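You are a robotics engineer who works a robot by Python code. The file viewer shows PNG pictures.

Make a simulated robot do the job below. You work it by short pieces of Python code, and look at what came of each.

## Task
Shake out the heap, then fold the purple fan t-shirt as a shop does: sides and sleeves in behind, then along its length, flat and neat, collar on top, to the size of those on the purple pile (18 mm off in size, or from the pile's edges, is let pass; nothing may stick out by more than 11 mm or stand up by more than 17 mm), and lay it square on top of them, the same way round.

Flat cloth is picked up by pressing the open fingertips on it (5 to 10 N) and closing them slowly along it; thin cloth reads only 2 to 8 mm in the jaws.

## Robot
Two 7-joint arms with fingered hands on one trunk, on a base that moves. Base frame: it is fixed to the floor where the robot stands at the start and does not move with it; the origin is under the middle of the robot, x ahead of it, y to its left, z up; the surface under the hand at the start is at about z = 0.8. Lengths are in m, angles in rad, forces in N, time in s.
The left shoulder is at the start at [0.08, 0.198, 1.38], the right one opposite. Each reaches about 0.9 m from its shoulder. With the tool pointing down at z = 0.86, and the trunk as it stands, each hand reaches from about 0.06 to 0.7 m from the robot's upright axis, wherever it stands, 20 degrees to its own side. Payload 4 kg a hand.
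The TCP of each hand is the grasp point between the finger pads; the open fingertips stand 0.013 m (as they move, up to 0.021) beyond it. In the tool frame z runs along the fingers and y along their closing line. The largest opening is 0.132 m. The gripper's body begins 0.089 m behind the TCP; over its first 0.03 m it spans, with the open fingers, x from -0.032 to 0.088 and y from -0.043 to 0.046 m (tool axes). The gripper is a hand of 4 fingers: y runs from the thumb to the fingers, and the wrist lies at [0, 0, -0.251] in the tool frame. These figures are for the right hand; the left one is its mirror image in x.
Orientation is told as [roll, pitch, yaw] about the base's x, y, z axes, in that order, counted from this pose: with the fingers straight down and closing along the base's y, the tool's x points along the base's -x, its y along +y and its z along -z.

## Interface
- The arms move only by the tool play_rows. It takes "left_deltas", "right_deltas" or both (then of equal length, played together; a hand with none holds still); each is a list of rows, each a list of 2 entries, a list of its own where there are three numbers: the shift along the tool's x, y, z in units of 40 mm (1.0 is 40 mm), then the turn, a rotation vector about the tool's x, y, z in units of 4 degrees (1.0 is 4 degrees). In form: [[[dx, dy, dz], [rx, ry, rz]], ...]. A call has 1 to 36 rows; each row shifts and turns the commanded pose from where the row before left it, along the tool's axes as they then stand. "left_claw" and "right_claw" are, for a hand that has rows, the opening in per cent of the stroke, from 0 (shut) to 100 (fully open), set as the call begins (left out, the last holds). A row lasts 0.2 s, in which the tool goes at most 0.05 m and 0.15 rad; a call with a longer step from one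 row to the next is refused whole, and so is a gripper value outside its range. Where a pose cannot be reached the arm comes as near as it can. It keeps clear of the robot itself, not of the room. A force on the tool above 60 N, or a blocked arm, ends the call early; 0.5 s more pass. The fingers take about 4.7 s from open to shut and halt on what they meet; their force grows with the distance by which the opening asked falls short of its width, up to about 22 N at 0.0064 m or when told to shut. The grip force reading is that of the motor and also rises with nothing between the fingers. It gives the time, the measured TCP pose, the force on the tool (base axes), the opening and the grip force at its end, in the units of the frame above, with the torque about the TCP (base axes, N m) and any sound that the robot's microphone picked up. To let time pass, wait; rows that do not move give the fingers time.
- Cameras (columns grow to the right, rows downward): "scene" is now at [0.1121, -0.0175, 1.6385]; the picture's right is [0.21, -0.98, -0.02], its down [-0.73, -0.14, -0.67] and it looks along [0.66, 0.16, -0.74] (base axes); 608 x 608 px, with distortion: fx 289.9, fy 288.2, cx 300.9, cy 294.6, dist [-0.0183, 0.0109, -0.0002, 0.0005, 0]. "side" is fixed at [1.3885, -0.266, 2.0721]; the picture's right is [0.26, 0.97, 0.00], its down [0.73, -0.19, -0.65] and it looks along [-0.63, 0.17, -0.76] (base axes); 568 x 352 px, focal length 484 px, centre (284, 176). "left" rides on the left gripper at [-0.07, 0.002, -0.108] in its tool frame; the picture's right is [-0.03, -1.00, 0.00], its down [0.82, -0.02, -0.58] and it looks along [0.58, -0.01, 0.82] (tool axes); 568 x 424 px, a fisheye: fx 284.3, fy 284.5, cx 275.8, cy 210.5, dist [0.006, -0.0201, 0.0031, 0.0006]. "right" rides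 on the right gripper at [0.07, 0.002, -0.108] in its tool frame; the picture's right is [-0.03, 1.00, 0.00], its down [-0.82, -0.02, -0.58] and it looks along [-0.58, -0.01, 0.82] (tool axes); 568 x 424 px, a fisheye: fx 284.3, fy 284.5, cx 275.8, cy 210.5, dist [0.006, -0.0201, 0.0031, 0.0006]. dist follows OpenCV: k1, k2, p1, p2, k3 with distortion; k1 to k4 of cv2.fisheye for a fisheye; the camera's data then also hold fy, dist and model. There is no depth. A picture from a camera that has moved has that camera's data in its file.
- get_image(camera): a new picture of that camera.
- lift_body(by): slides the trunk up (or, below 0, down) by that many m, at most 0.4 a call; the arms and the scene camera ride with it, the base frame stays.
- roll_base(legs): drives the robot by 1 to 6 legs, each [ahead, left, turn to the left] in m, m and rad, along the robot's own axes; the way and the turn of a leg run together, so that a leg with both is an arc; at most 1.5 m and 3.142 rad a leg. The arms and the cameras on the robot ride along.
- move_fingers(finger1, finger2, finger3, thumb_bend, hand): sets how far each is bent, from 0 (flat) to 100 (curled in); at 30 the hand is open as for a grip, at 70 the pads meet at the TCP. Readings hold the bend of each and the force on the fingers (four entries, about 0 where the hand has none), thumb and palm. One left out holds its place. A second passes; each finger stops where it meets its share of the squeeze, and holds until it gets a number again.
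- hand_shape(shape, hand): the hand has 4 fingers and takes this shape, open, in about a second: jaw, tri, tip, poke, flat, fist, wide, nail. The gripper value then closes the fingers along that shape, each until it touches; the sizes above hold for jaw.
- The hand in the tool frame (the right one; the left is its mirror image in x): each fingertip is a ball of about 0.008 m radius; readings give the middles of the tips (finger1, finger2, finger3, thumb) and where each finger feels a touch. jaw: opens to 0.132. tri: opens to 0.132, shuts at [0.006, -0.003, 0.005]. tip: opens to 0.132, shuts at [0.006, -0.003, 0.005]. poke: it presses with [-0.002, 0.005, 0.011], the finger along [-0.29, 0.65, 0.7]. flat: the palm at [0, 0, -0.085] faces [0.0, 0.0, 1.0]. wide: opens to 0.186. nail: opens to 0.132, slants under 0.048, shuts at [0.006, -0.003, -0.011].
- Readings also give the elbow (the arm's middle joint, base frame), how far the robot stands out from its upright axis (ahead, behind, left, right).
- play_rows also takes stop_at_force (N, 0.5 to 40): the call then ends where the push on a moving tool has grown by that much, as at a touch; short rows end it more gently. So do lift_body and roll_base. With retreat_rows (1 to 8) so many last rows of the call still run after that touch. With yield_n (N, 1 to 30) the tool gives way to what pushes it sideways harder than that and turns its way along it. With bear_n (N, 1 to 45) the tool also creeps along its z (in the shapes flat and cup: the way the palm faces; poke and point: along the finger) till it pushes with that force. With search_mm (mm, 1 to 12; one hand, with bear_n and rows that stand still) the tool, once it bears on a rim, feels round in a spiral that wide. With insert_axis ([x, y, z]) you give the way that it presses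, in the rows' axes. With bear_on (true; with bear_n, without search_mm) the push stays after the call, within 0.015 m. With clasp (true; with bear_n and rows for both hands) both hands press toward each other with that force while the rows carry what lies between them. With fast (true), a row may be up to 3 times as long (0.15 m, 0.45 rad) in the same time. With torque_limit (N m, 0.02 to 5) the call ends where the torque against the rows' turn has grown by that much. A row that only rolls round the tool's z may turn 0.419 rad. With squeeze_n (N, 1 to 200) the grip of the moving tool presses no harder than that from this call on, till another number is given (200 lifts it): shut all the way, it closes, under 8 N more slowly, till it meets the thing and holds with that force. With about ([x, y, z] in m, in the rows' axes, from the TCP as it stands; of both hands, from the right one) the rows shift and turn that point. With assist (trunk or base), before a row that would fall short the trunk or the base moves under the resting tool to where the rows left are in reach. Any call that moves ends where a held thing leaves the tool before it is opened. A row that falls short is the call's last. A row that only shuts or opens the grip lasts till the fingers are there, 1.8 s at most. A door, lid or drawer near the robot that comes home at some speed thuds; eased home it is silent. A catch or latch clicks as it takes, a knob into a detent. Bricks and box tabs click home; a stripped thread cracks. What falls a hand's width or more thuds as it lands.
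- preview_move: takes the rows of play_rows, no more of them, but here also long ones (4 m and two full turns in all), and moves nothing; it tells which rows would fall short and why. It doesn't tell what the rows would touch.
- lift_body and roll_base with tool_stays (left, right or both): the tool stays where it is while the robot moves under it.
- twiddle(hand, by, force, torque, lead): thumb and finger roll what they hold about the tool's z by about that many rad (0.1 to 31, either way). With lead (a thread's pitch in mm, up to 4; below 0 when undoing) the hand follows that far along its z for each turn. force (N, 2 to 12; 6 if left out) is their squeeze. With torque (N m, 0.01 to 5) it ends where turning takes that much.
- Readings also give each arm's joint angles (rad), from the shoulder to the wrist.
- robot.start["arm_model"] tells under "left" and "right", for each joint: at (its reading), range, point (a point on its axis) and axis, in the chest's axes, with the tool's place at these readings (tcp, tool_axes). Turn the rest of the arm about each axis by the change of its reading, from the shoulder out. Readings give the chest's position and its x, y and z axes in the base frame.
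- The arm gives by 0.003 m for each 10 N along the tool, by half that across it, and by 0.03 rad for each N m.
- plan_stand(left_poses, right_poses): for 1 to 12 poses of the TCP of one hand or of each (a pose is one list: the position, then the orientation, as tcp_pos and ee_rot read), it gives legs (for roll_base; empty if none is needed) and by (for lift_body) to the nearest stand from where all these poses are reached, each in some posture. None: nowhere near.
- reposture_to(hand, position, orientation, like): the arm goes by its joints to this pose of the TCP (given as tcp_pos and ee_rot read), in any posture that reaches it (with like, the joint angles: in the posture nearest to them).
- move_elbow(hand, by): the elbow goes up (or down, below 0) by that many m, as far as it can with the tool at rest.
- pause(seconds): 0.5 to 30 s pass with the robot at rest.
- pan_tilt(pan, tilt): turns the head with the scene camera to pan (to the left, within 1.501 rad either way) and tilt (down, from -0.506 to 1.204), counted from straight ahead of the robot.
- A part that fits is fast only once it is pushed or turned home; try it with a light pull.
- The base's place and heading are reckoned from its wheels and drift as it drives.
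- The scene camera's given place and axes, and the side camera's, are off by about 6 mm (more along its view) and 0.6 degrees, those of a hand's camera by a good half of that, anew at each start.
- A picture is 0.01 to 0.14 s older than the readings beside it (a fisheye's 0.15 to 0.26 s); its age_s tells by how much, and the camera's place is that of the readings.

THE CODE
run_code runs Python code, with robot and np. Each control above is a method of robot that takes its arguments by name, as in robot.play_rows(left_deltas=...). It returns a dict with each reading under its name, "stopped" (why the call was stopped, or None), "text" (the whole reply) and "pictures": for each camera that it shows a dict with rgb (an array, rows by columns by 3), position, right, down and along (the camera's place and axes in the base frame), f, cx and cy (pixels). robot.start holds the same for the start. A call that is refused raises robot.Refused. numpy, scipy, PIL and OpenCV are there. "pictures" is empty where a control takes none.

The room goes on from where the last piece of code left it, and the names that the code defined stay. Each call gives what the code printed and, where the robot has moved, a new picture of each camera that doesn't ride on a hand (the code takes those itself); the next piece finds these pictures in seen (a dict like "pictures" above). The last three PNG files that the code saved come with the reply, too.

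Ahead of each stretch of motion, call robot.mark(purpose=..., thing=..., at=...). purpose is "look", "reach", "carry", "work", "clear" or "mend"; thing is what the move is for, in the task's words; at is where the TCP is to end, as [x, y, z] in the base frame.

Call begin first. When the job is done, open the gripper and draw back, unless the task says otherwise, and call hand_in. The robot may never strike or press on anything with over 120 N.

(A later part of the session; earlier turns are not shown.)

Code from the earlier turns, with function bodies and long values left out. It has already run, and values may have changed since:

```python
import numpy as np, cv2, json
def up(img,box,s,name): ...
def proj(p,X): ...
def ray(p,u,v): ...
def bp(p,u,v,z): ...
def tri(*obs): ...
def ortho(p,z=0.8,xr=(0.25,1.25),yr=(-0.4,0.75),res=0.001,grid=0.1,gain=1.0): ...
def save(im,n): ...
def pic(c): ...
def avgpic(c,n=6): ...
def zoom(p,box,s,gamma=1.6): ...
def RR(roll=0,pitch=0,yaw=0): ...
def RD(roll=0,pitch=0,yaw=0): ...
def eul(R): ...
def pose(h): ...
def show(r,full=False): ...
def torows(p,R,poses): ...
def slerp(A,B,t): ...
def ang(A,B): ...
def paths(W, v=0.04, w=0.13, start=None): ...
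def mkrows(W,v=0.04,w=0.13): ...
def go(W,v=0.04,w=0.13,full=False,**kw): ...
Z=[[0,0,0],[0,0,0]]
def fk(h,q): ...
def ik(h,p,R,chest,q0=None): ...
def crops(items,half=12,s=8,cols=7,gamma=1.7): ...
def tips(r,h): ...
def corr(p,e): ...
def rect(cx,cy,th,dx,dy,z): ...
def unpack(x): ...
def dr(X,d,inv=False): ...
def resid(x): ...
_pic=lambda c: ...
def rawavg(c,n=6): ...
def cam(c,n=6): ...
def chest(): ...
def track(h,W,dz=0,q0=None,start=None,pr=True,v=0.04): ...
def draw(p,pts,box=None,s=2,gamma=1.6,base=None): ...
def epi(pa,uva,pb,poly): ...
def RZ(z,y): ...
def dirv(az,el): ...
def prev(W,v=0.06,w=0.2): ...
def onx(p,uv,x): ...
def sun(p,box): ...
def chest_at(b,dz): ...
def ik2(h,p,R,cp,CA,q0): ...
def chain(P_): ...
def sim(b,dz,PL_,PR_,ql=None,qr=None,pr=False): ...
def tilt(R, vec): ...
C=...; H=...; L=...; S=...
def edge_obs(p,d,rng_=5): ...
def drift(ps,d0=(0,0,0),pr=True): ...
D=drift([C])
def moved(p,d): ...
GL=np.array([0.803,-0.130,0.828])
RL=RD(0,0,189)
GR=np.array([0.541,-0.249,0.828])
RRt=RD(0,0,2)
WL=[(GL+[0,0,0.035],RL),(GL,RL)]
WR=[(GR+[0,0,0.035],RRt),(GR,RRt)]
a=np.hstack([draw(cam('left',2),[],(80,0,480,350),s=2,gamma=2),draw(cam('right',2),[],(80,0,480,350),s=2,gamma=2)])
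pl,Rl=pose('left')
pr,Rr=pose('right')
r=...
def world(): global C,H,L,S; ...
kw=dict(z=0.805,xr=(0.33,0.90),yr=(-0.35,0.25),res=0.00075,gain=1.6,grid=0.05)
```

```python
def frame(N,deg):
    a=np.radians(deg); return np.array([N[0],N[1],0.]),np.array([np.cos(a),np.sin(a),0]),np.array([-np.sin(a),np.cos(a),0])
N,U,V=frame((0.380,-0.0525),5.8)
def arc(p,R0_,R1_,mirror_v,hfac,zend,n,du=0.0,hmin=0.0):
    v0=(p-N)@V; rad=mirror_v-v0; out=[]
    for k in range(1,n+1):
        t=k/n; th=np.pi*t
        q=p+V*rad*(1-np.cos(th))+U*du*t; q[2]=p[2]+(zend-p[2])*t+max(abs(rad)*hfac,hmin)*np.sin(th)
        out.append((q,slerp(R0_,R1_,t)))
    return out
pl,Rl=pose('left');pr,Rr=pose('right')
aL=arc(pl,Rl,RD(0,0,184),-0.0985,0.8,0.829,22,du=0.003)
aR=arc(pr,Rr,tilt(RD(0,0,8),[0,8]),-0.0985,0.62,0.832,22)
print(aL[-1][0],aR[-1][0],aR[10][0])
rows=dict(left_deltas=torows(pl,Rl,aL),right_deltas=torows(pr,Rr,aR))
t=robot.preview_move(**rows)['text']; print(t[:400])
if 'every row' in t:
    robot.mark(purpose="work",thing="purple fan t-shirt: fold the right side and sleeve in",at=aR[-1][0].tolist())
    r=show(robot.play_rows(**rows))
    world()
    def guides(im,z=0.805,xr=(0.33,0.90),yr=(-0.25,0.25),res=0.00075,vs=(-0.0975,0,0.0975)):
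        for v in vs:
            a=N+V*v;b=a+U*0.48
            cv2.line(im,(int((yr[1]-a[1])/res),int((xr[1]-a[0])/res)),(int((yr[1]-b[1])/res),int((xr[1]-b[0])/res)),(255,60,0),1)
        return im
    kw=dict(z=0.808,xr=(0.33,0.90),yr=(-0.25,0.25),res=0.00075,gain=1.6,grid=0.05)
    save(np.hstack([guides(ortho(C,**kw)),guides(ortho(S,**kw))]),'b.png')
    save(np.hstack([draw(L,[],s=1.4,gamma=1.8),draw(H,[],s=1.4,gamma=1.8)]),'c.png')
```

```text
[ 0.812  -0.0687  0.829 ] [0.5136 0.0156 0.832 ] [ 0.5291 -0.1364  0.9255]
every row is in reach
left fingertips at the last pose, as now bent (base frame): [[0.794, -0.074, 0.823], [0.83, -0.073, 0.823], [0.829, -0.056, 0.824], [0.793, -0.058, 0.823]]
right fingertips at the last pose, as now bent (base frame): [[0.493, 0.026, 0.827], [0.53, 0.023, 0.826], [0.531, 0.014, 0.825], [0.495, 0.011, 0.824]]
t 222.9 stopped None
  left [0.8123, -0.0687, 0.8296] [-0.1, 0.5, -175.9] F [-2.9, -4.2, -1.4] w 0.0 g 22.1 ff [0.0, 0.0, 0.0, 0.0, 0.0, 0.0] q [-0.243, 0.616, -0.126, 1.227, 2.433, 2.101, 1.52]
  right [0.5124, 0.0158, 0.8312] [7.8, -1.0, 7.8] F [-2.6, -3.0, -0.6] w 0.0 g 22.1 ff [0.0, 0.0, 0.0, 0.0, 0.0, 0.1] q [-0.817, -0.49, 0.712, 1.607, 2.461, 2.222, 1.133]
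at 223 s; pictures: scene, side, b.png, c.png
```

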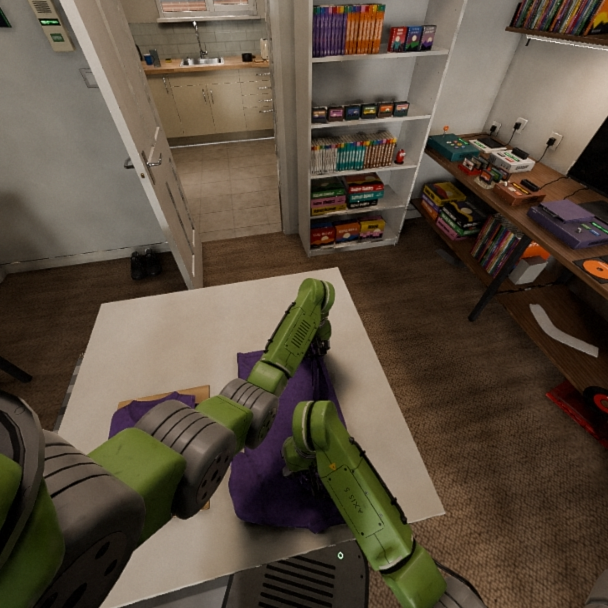

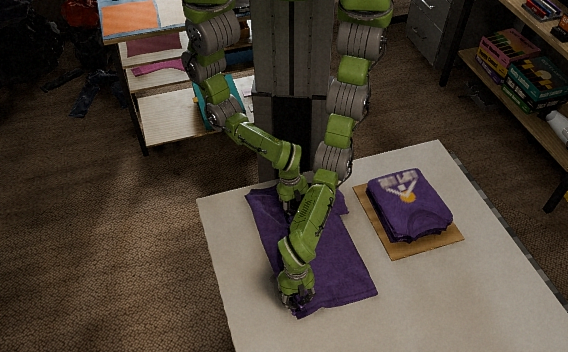

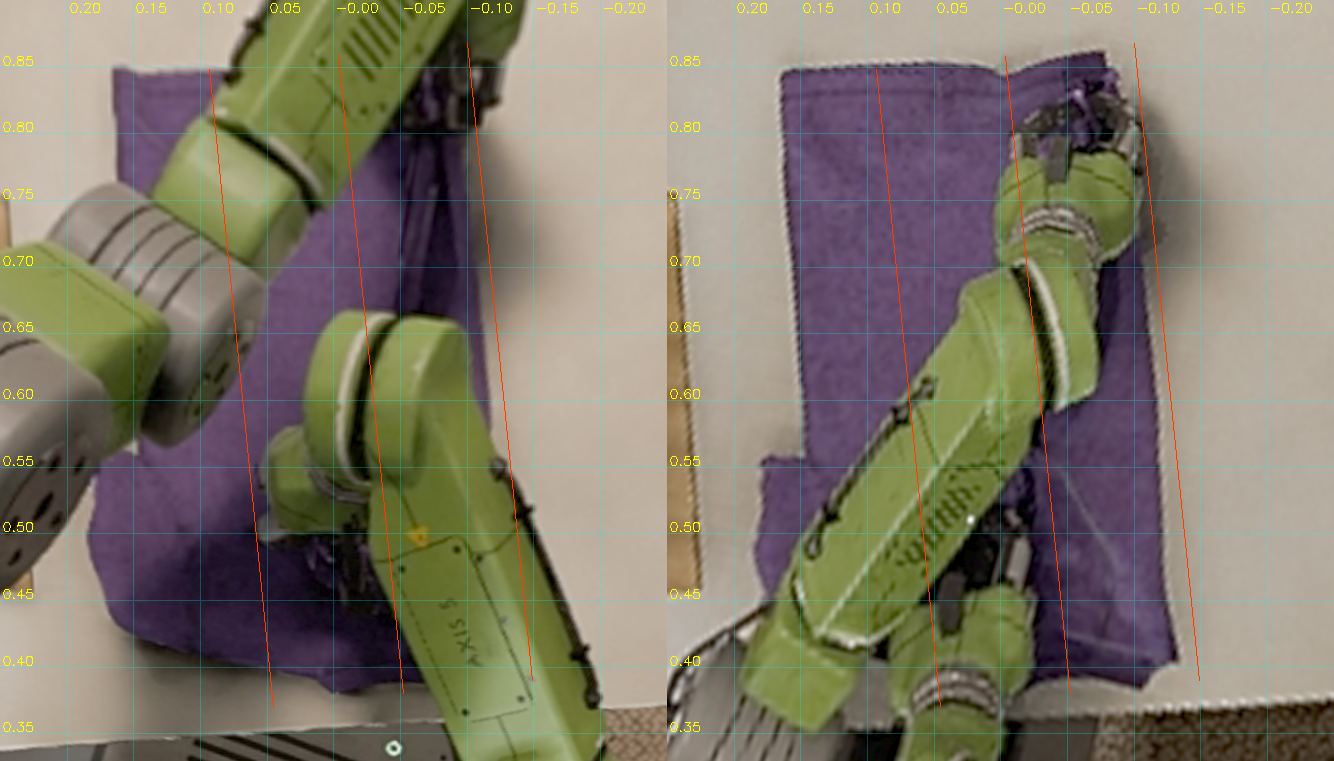

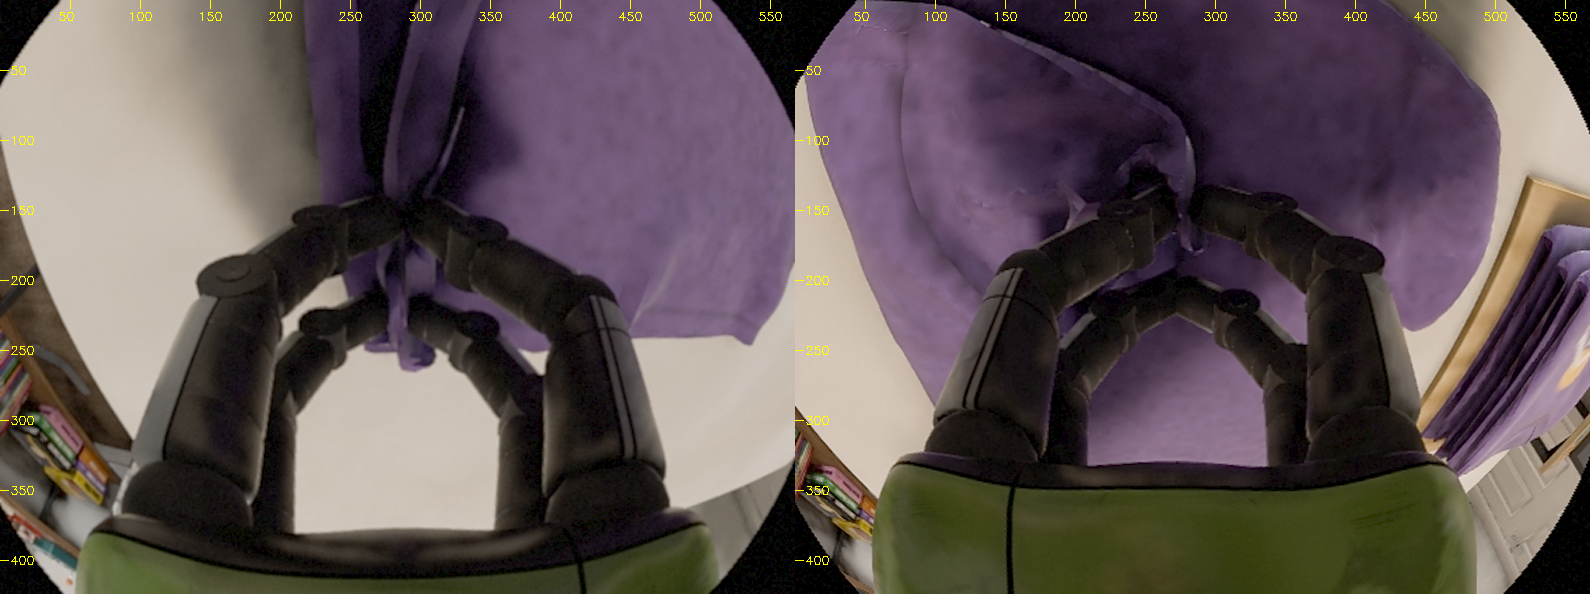

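```python
pl,Rl=pose('left');pr,Rr=pose('right')
dR=-0.012*U-0.026*V; dL=-0.008*V
robot.mark(purpose="work",thing="purple fan t-shirt: ease the right fold out to its line",at=(pr+dR).tolist())
WL=[(pl+dL*0.8+[0,0,0.010],Rl),(pl+dL*1.5+[0,0,0.010],Rl),(pl+dL,Rl)]
WR=[(pr+dR*0.9+[0,0,0.035],Rr),(pr+dR*1.35+[0,0,0.035],Rr),(pr+dR,Rr)]
r=go({'left':WL,'right':WR},v=0.012)
world()
save(np.hstack([guides(ortho(C,**kw)),guides(ortho(S,**kw))]),'b.png')
save(np.hstack([draw(L,[],s=1.4,gamma=1.8),draw(H,[],s=1.4,gamma=1.8)]),'c.png')
```

```text
t 225.4 stopped None
  left [0.8133, -0.0765, 0.8295] [-0.1, 0.5, -175.8] F [-3.5, -4.1, -1.3] w 0.0 g 21.6 ff [0.0, 0.1, 0.0, 0.0, 0.1, 0.0] q [-0.255, 0.635, -0.127, 1.196, 2.443, 2.082, 1.543]
  right [0.5035, -0.0117, 0.8311] [7.8, -0.9, 7.9] F [-1.7, -2.1, 0.2] w 0.0 g 22.6 ff [0.1, 0.0, 0.1, 0.0, 0.1, 0.1] q [-0.744, -0.559, 0.717, 1.665, 2.459, 2.231, 1.056]
at 226 s; pictures: scene, side, b.png, c.png
```

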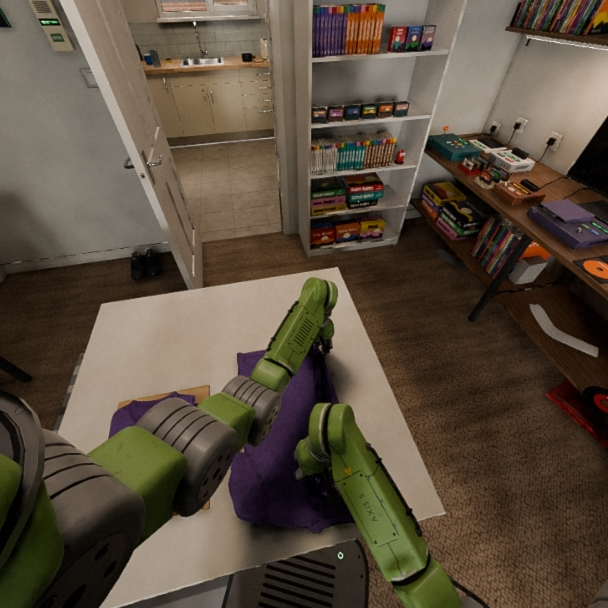

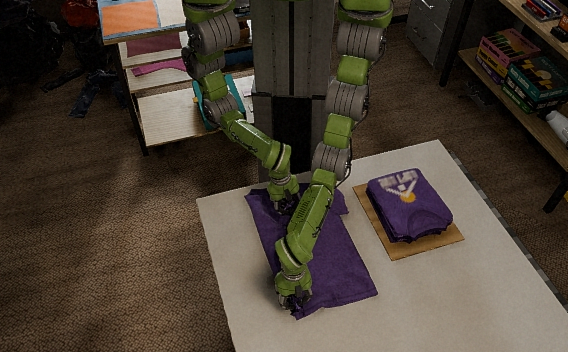

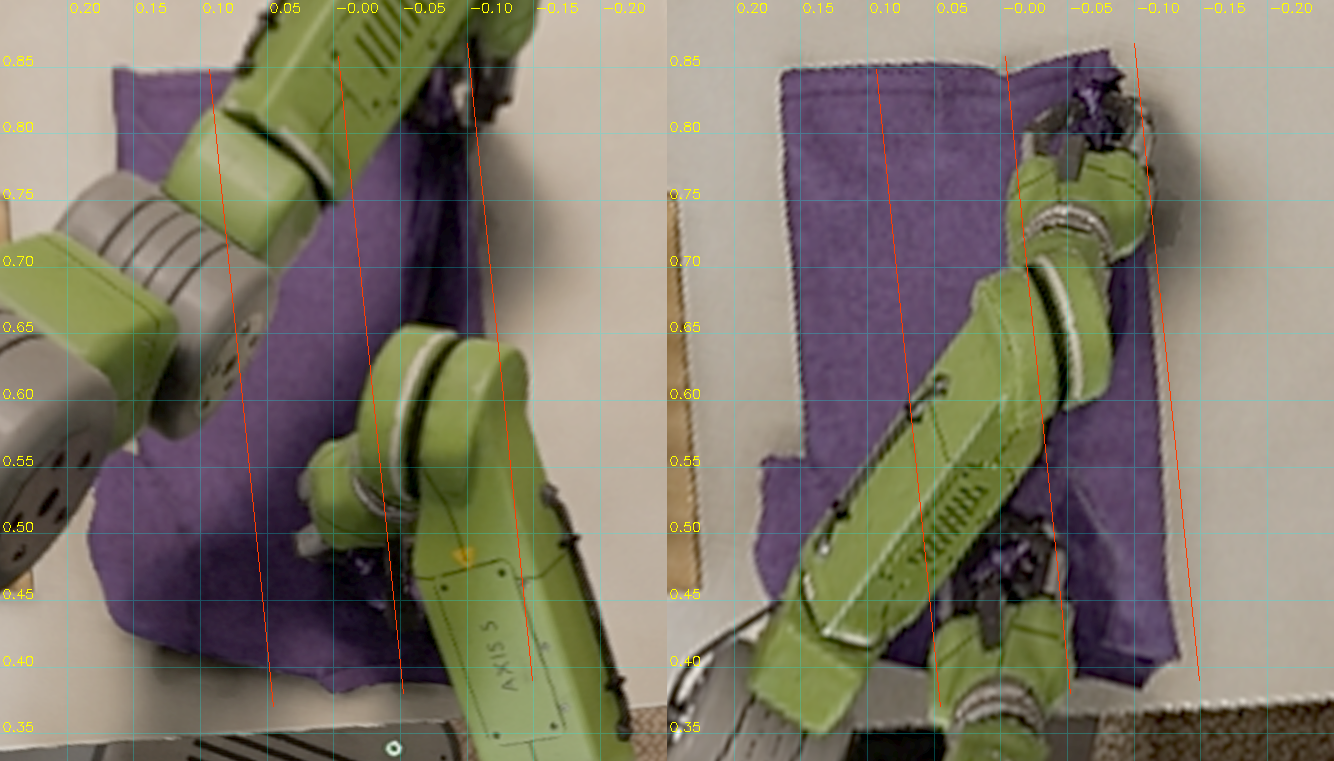

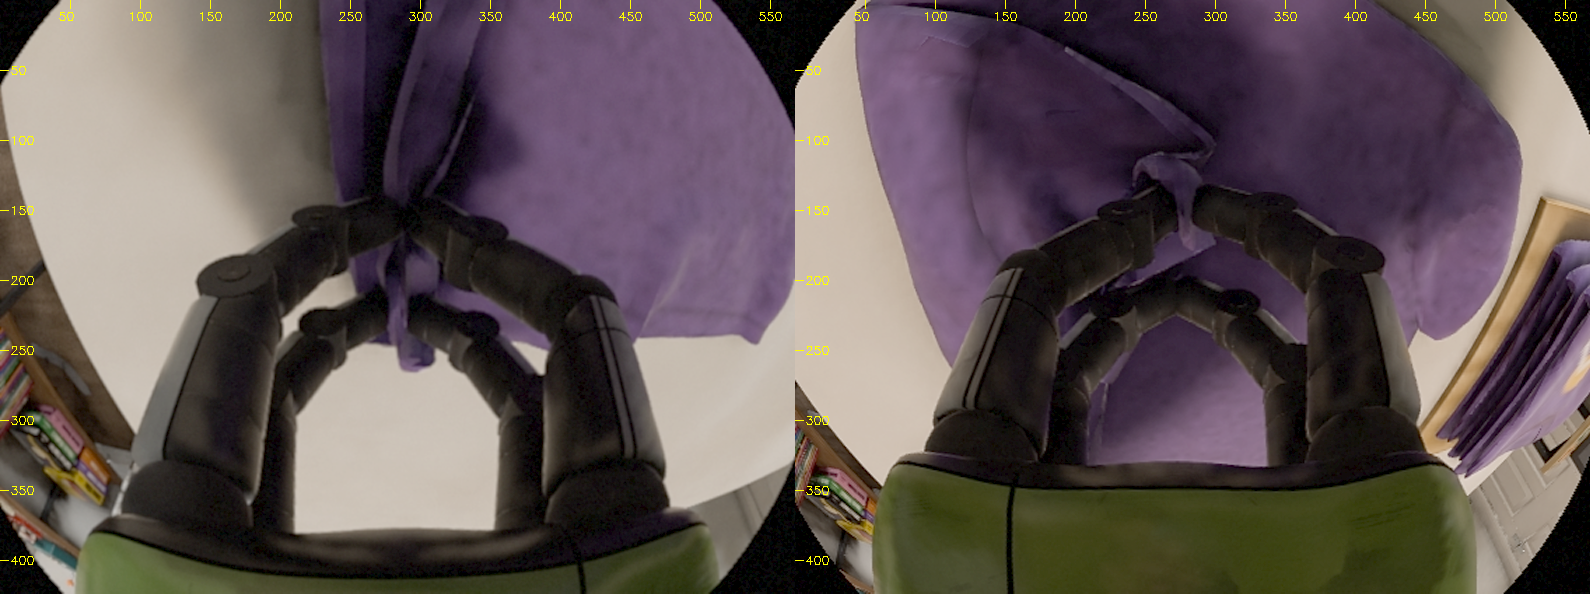

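```python
pl,Rl=pose('left');pr,Rr=pose('right')
robot.mark(purpose="work",thing="purple fan t-shirt: lay the right flap flat",at=(pr+0.024*V).tolist())
r=go({'left':[(pl+0.008*V+[0,0,-0.003],Rl)],'right':[(pr+0.021*V+0.008*U+[0,0,-0.003],tilt(RD(0,0,8),[0,5]))]},v=0.008)
pl,Rl=pose('left');pr,Rr=pose('right')
robot.mark(purpose="clear",thing="purple fan t-shirt: let go of the right flap",at=(pr+0.03*V+[0,0,0.1]).tolist())
# open while following the fold-side fingers inward, so these stay on the flap
r=go({'left':[(pl+0.020*V,Rl)],'right':[(pr+0.018*V,Rr)]},v=0.0025,left_claw=36,right_claw=32)
world()
save(np.hstack([draw(L,[],(80,0,480,350),s=2,gamma=1.9),draw(H,[],(80,0,480,350),s=2,gamma=1.9)]),'c.png')
```

```text
t 226.5 stopped None
  left [0.8122, -0.0684, 0.8263] [0.0, 0.5, -175.9] F [-2.2, -4.6, -1.0] w 0.0 g 21.8 ff [0.0, 0.1, 0.1, 0.0, 0.1, 0.1] q [-0.243, 0.613, -0.124, 1.218, 2.442, 2.086, 1.529]
  right [0.5086, 0.0104, 0.8275] [5.3, -0.5, 7.8] F [-2.1, -1.2, 1.0] w 0.0 g 22.1 ff [0.1, 0.0, 0.0, 0.1, 0.0, 0.0] q [-0.838, -0.492, 0.709, 1.606, 2.407, 2.243, 1.133]
t 228.5 stopped None
  left [0.8101, -0.0482, 0.8261] [-0.1, 0.5, -175.9] F [-1.9, -5.1, -0.9] w 0.0481 g 0.1 ff [0.0, 0.0, 0.0, 0.0, 0.0, 0.0] q [-0.213, 0.56, -0.106, 1.281, 2.417, 2.129, 1.473]
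  right [0.5076, 0.0276, 0.8279] [5.4, -0.6, 7.9] F [-1.9, -2.6, -0.8] w 0.0432 g 0.1 ff [0.0, 0.0, 0.0, 0.0, 0.1, 0.0] q [-0.888, -0.463, 0.696, 1.588, 2.407, 2.241, 1.185]
at 229 s; pictures: scene, side, c.png
```

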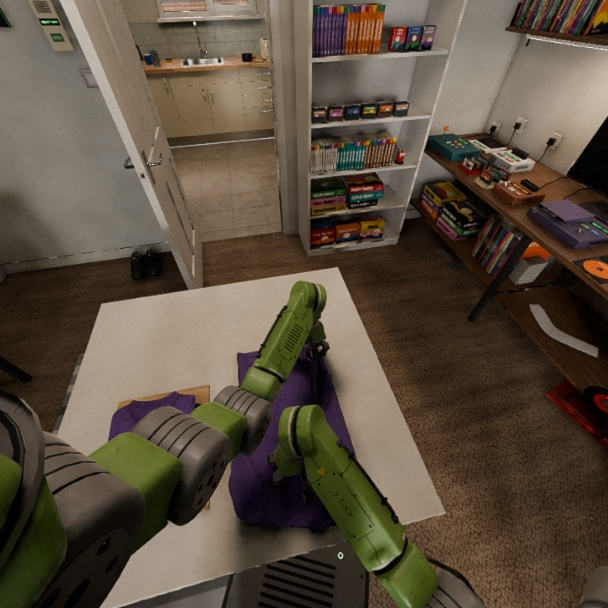

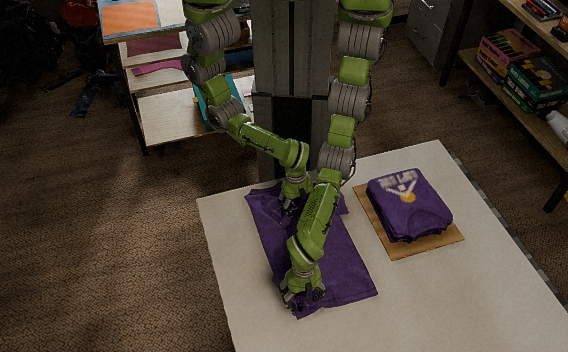

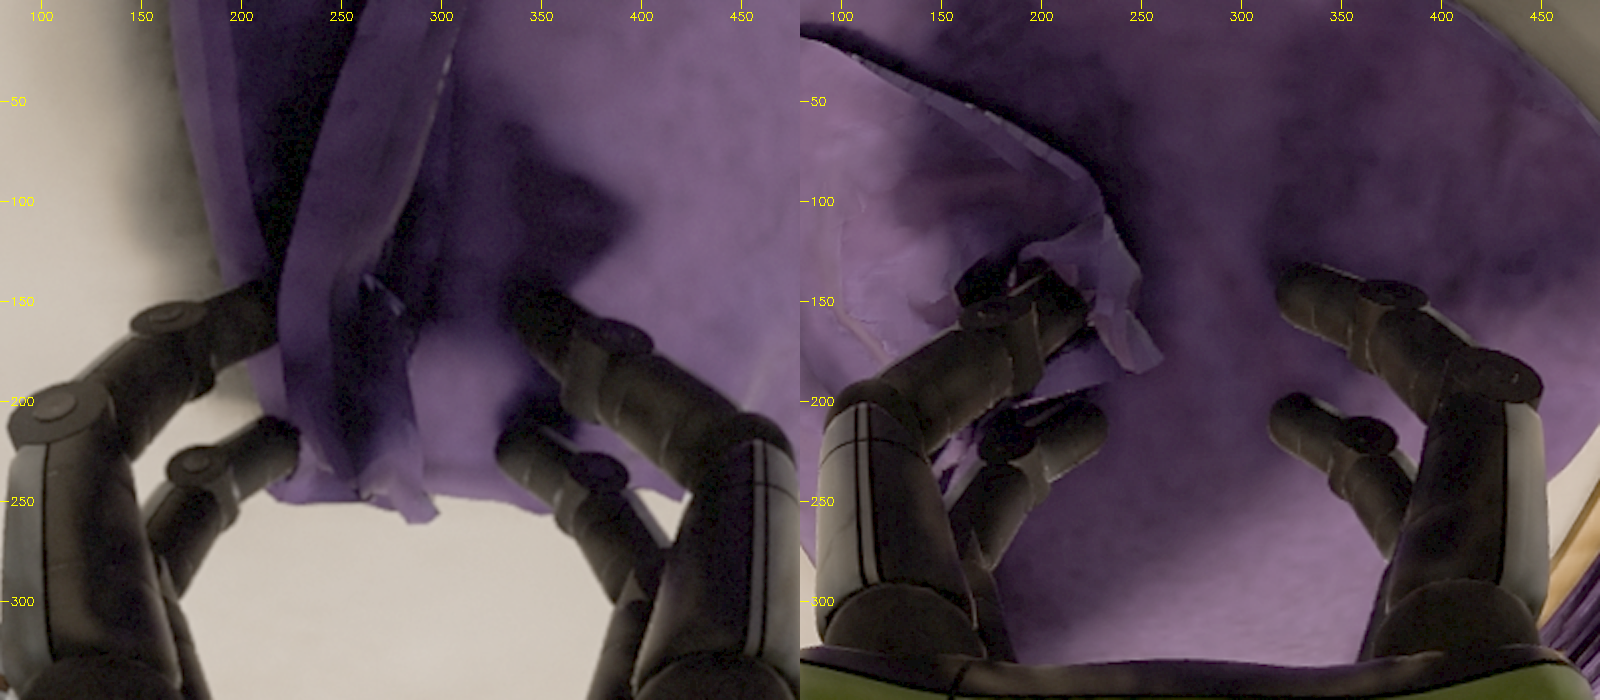

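```python
pl,Rl=pose('left');pr,Rr=pose('right')
robot.mark(purpose="work",thing="purple fan t-shirt: brush the right flap flat",at=(pl+0.06*V).tolist())
WL=[(pl+0.012*V+[0,0,0.005],Rl),(pl+0.06*V+[0,0,0.003],Rl),(pl+0.085*V+[0,0,0.07],Rl)]
WR=[(pr+0.008*V+[0,0,0.003],Rr),(pr+0.035*V+[0,0,0.001],Rr),(pr+0.045*V+[0,0,0.07],Rr)]
r=prev({'left':WL,'right':WR})
if 'every row' in r['text']:
    r=go({'left':WL,'right':WR},v=[0.006,0.008,0.03])
    world()
    save(np.hstack([guides(ortho(C,**kw)),guides(ortho(S,**kw))]),'b.png')
    save(np.hstack([draw(L,[],(20,0,420,350),s=2,gamma=1.9),draw(H,[],(20,0,420,350),s=2,gamma=1.9)]),'c.png')
```

```text
4 rows: ['every row is in reach']
t 232.1 stopped None
  left [0.8008, 0.0369, 0.8961] [-0.1, 0.3, -175.9] F [-0.8, -3.8, -2.3] w 0.0481 g 0.0 ff [0.1, 0.1, 0.0, 0.0, 0.1, 0.0] q [-0.061, 0.346, 0.112, 1.555, 2.033, 2.669, 0.937]
  right [0.5024, 0.073, 0.8981] [5.0, -0.6, 7.8] F [-2.7, -2.3, 0.7] w 0.0432 g 0.0 ff [0.1, 0.0, 0.0, 0.1, 0.0, 0.0] q [-1.023, -0.449, 0.904, 1.538, 2.182, 2.545, 1.11]
at 232 s; pictures: scene, side, b.png, c.png
```

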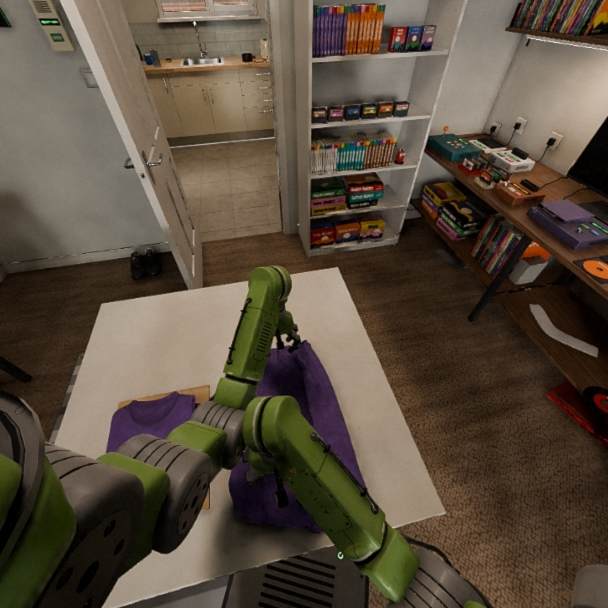

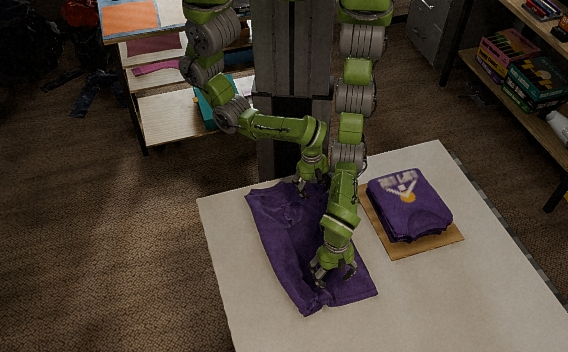

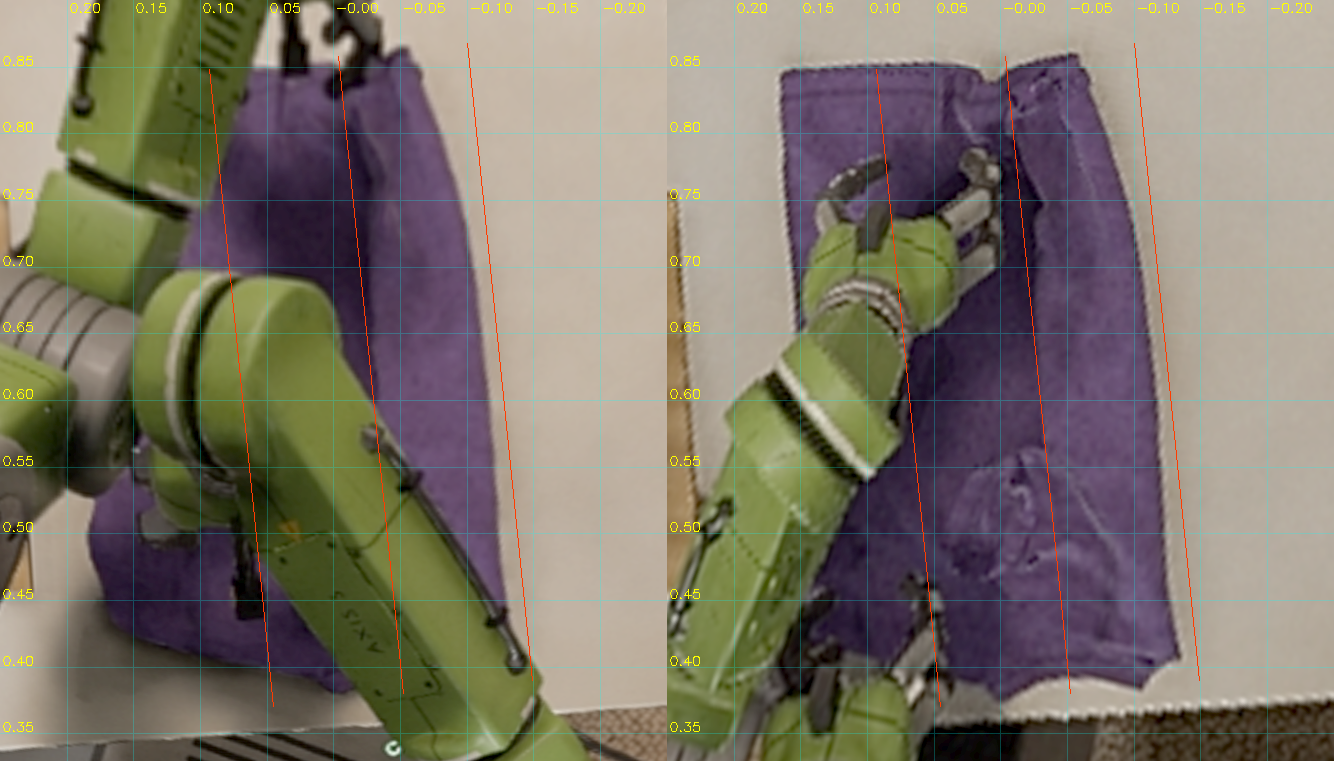

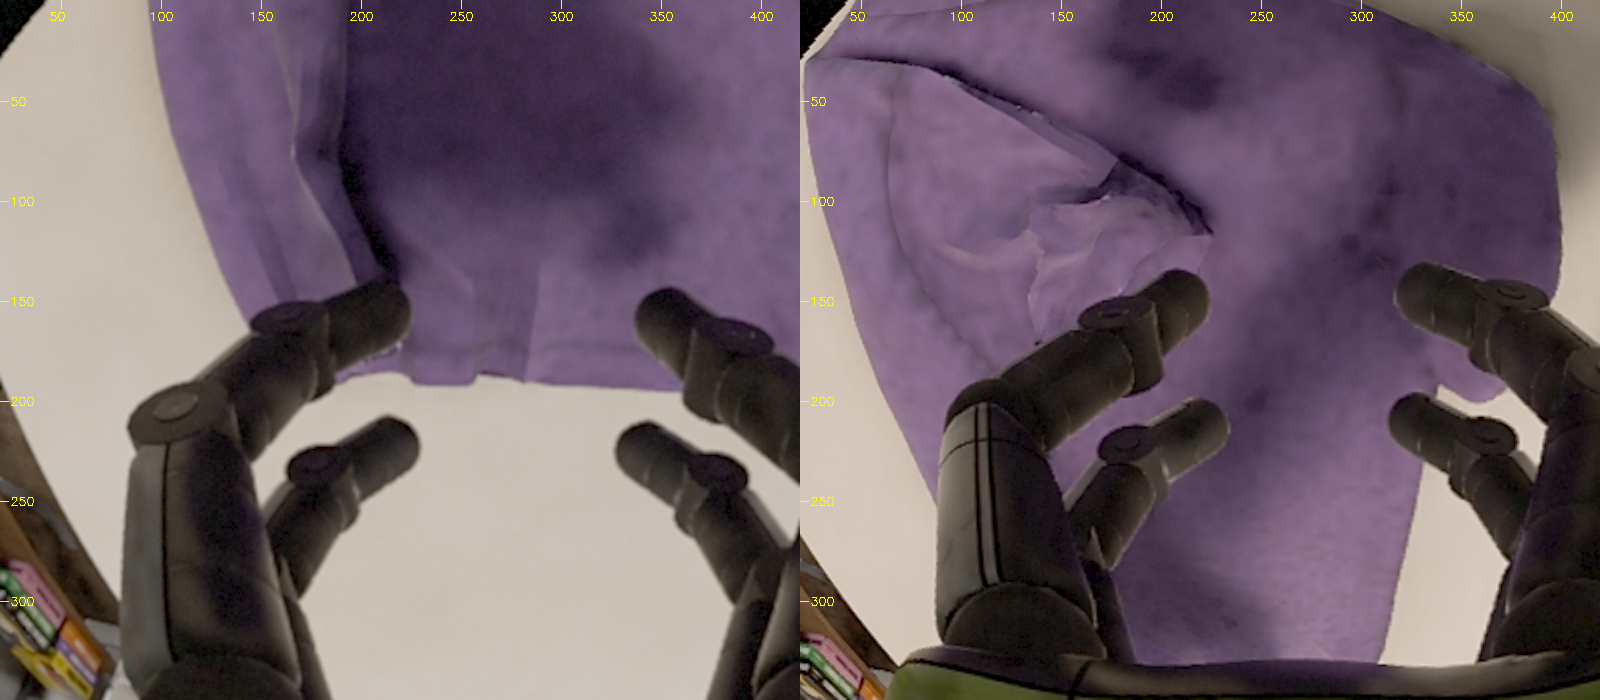

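```python
S=moved(cam('side',14),D);C=cam('scene',10);L=cam('left',8);H=cam('right',8)
save(np.hstack([zoom(S,(275,255,355,325),10,1.8),zoom(C,(262,325,342,395),10,1.9)]),'a.png')
save(np.hstack([zoom(L,(80,0,320,220),3.5,1.8),zoom(H,(20,10,260,230),3.5,1.7)]),'b.png')
save(zoom(S,(238,175,338,275),9,1.8),'c.png')
```

```text
at 232 s; pictures: a.png, b.png, c.png
```

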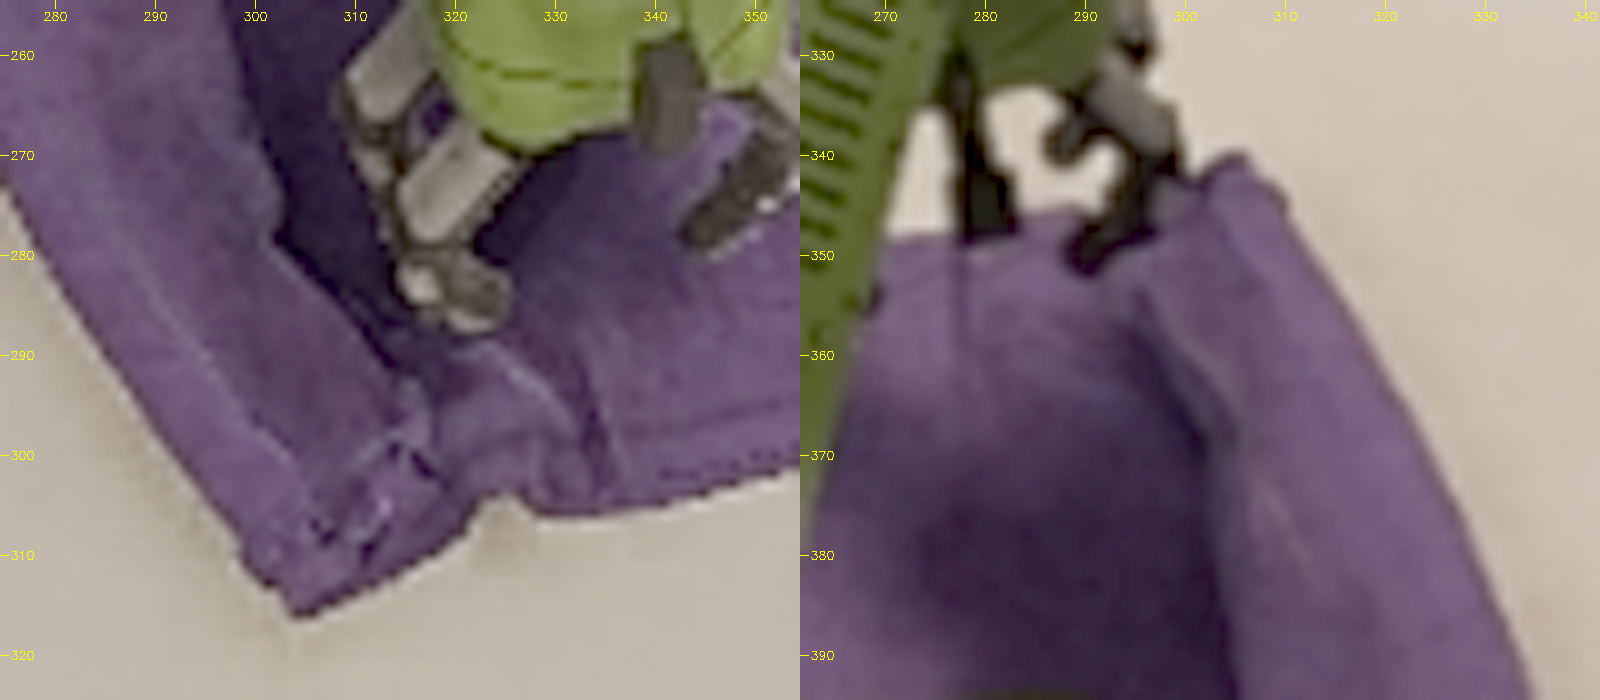

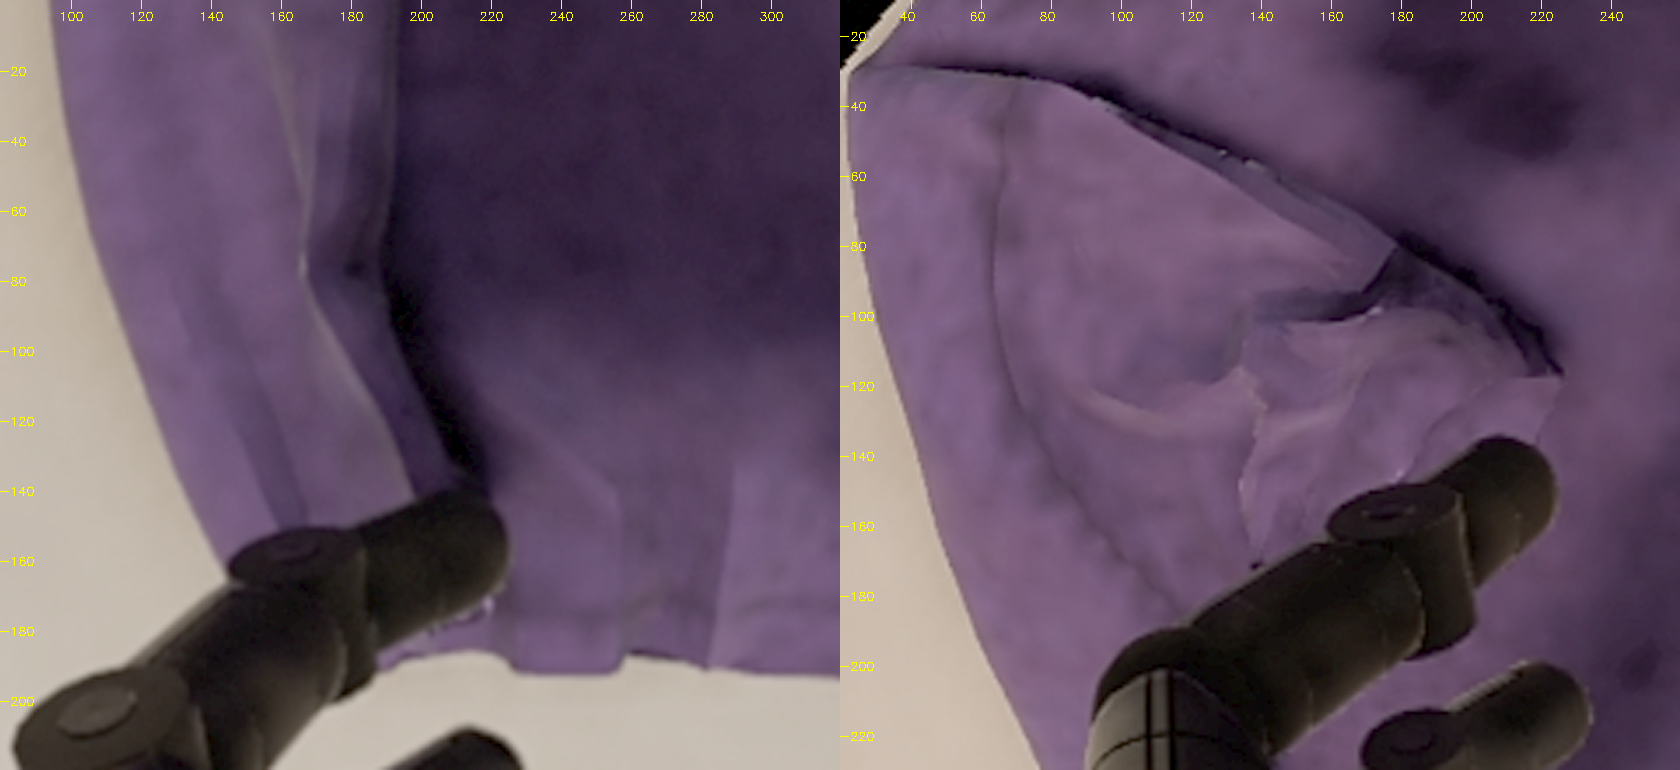

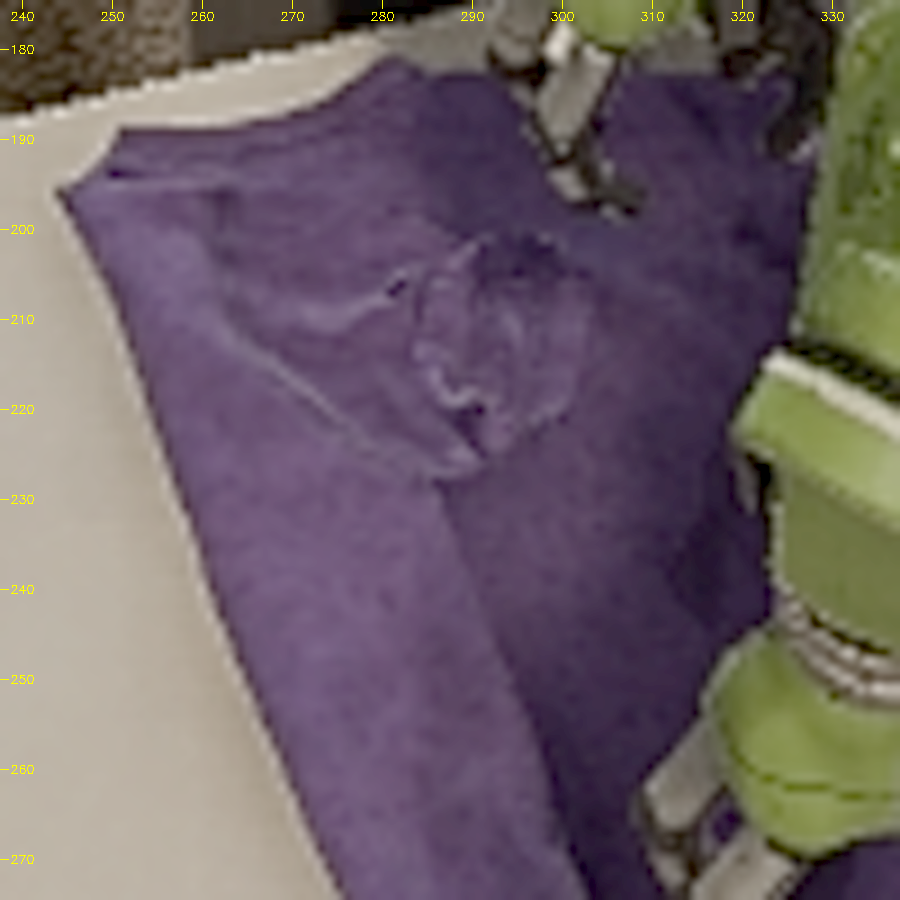

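```python
def epiview(pa,uvs,pb,box,s,zs=(0.80,0.81,0.82,0.83),gamma=1.8):
    im=zoom(pb,box,s,gamma); cols=[(255,0,0),(255,255,0),(0,255,0),(0,255,255),(255,255,255)]
    for i,uv in enumerate(uvs):
        for z,c in zip(zs,cols):
            u,v=proj(pb,bp(pa,*uv,z)); q=(int((u-box[0]+.5)*s),int((v-box[1]+.5)*s)); cv2.circle(im,q,2,c,-1)
        cv2.putText(im,str(i),(q[0]+4,q[1]),0,0.45,(255,255,255),1)
    return im
uvs=[(138,171),(225,117),(178,80),(137,112),(173,98),(66,35),(135,150)]
a=epiview(H,uvs,S,(255,185,315,240),14)
uv2=[(182,77),(166,76),(218,173),(225,191),(257,190),(282,190)]
b=epiview(L,uv2,S,(285,265,345,320),14)
save(np.hstack([a,b]),'a.png')
kw2=dict(z=0.812,xr=(0.38,0.60),yr=(-0.14,0.08),res=0.0003,gain=1.7,grid=0.05)
save(np.hstack([ortho(H,**kw2),ortho(S,**kw2)]),'b.png')
```

```text
at 232 s; pictures: a.png, b.png
```

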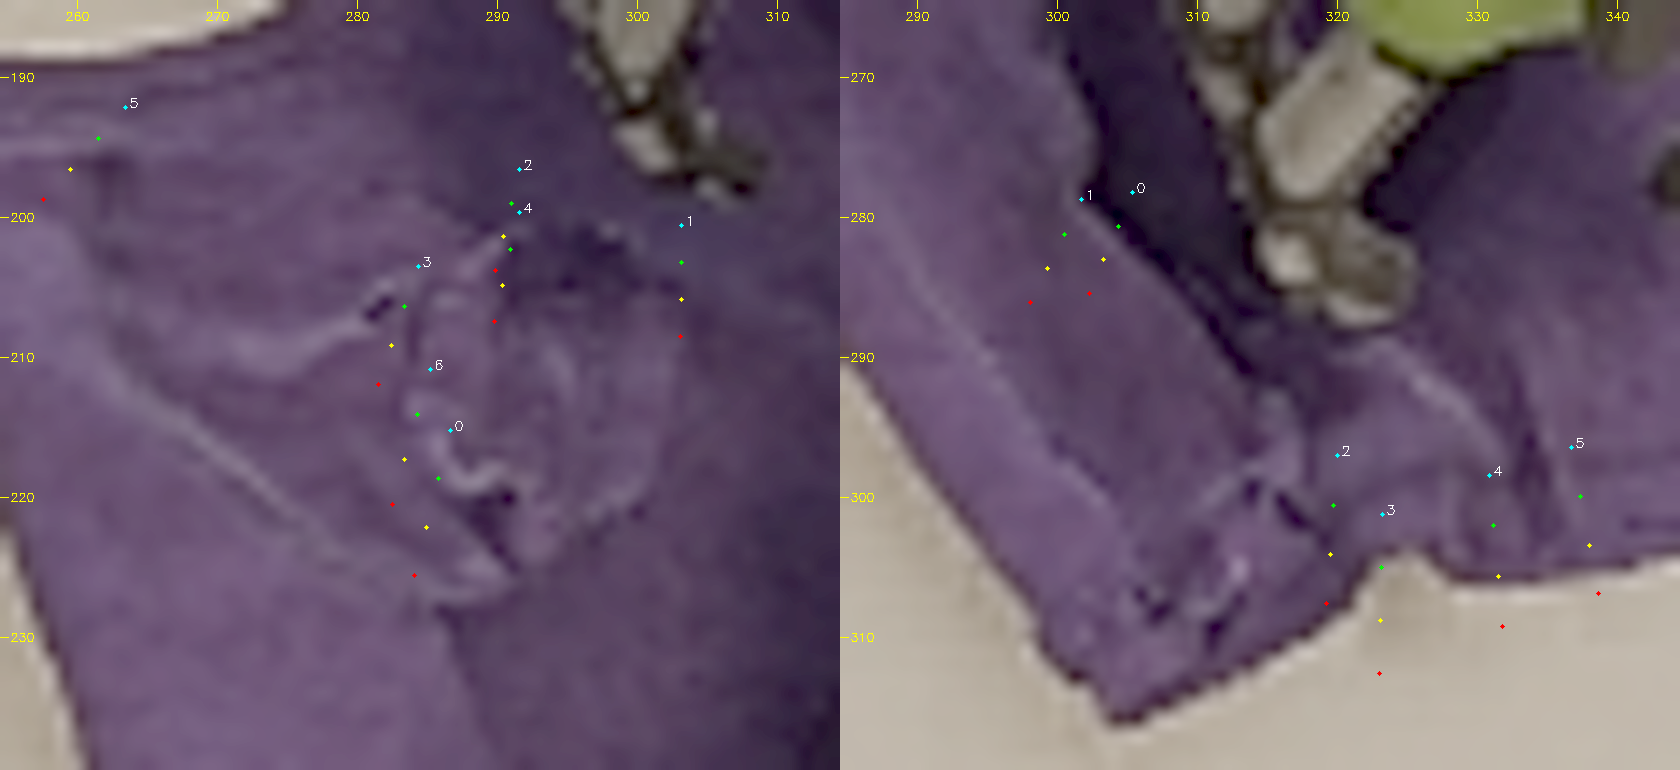

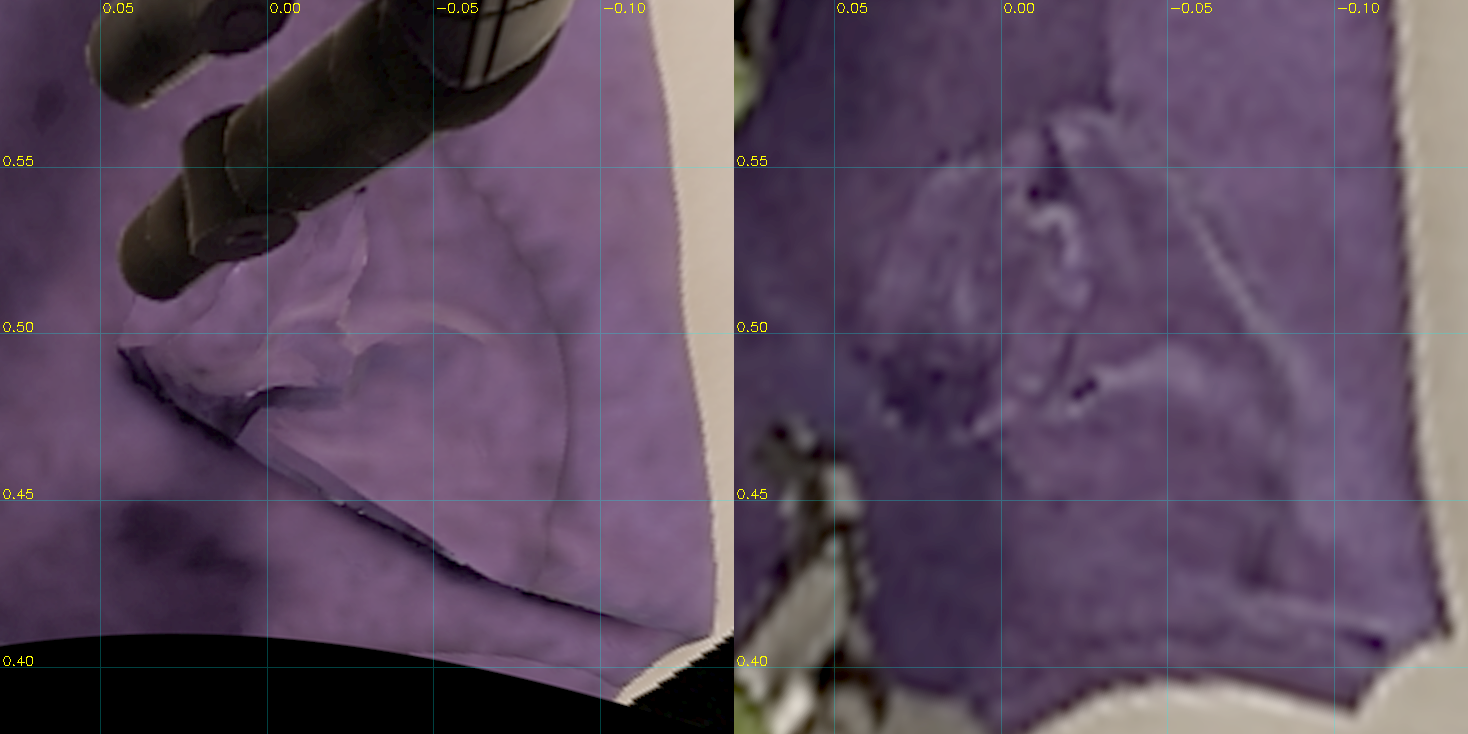

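```python
GL=np.array([0.808,-0.050,0.843]);RL=RD(0,0,194);GR=np.array([0.517,-0.028,0.840]);RRt=RD(0,0,-20)
WL=[(GL+[0,0,0.03],RL),(GL,RL)];WR=[(GR+[0,0,0.03],RRt),(GR,RRt)]
r=prev({'left':WL+[(GL+[0,-0.03,-0.02],RL)],'right':WR+[(GR+[0.012,0.033,-0.02],RRt)]})
def bear_move(dl,dr_,n,pre=0,**k):
    rows={}
    for h,d in(('left',dl),('right',dr_)):
        if d is None: continue
        p,R=pose(h); rows[h+'_deltas']=[Z]*pre+torows(p,R,[(p+np.array(d)*i/n,R) for i in range(1,n+1)])
    return show(robot.play_rows(**rows,**k))
if 'every row' in r['text']:
    robot.mark(purpose="mend",thing="purple fan t-shirt: smooth the right flap's hem corner and sleeve end",at=[0.81,-0.078,0.822])
    r=go({'left':WL,'right':WR},v=[0.025,0.015],left_claw=10,right_claw=10)
    r=bear_move(-0.028*V,[0,0,0],7,pre=8,bear_n=3.5)
    world()
    save(np.hstack([guides(ortho(C,**kw)),guides(ortho(S,**kw))]),'b.png')
    save(np.hstack([draw(L,[],(80,0,480,350),s=2,gamma=2.1),draw(H,[],(80,0,480,350),s=2,gamma=2.1)]),'c.png')
```

```text
5 rows: ['every row is in reach']
t 234.8 stopped None
  left [0.8085, -0.0498, 0.8436] [0.0, -0.1, -166.0] F [-2.4, -4.6, -0.5] w 0.0119 g 0.1 ff [0.1, 0.0, 0.0, 0.0, 0.0, 0.0] q [-0.211, 0.557, -0.082, 1.309, 2.368, 2.222, 1.592]
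  right [0.5171, -0.0279, 0.8392] [0.2, -0.1, -19.7] F [-1.5, -0.9, -0.5] w 0.0126 g 0.0 ff [0.0, 0.0, 0.0, 0.1, 0.0, 0.1] q [-0.782, -0.476, 0.689, 1.656, 2.222, 2.389, 1.438]
t 238.3 stopped None
  left [0.8114, -0.0783, 0.8183] [-0.1, -0.1, -166.0] F [-2.5, -1.8, 4.5] w 0.0126 g 0.0 ff [0.1, 0.0, 0.0, 0.0, 0.1, 0.0] q [-0.257, 0.649, -0.134, 1.145, 2.48, 2.028, 1.747]
  right [0.5176, -0.0276, 0.8235] [0.2, -0.2, -19.7] F [-1.1, 0.3, -0.1] w 0.0126 g 0.0 ff [0.0, 0.0, 0.1, 0.0, 0.0, 0.0] q [-0.78, -0.452, 0.635, 1.648, 2.271, 2.32, 1.485]
at 238 s; pictures: scene, side, b.png, c.png
```

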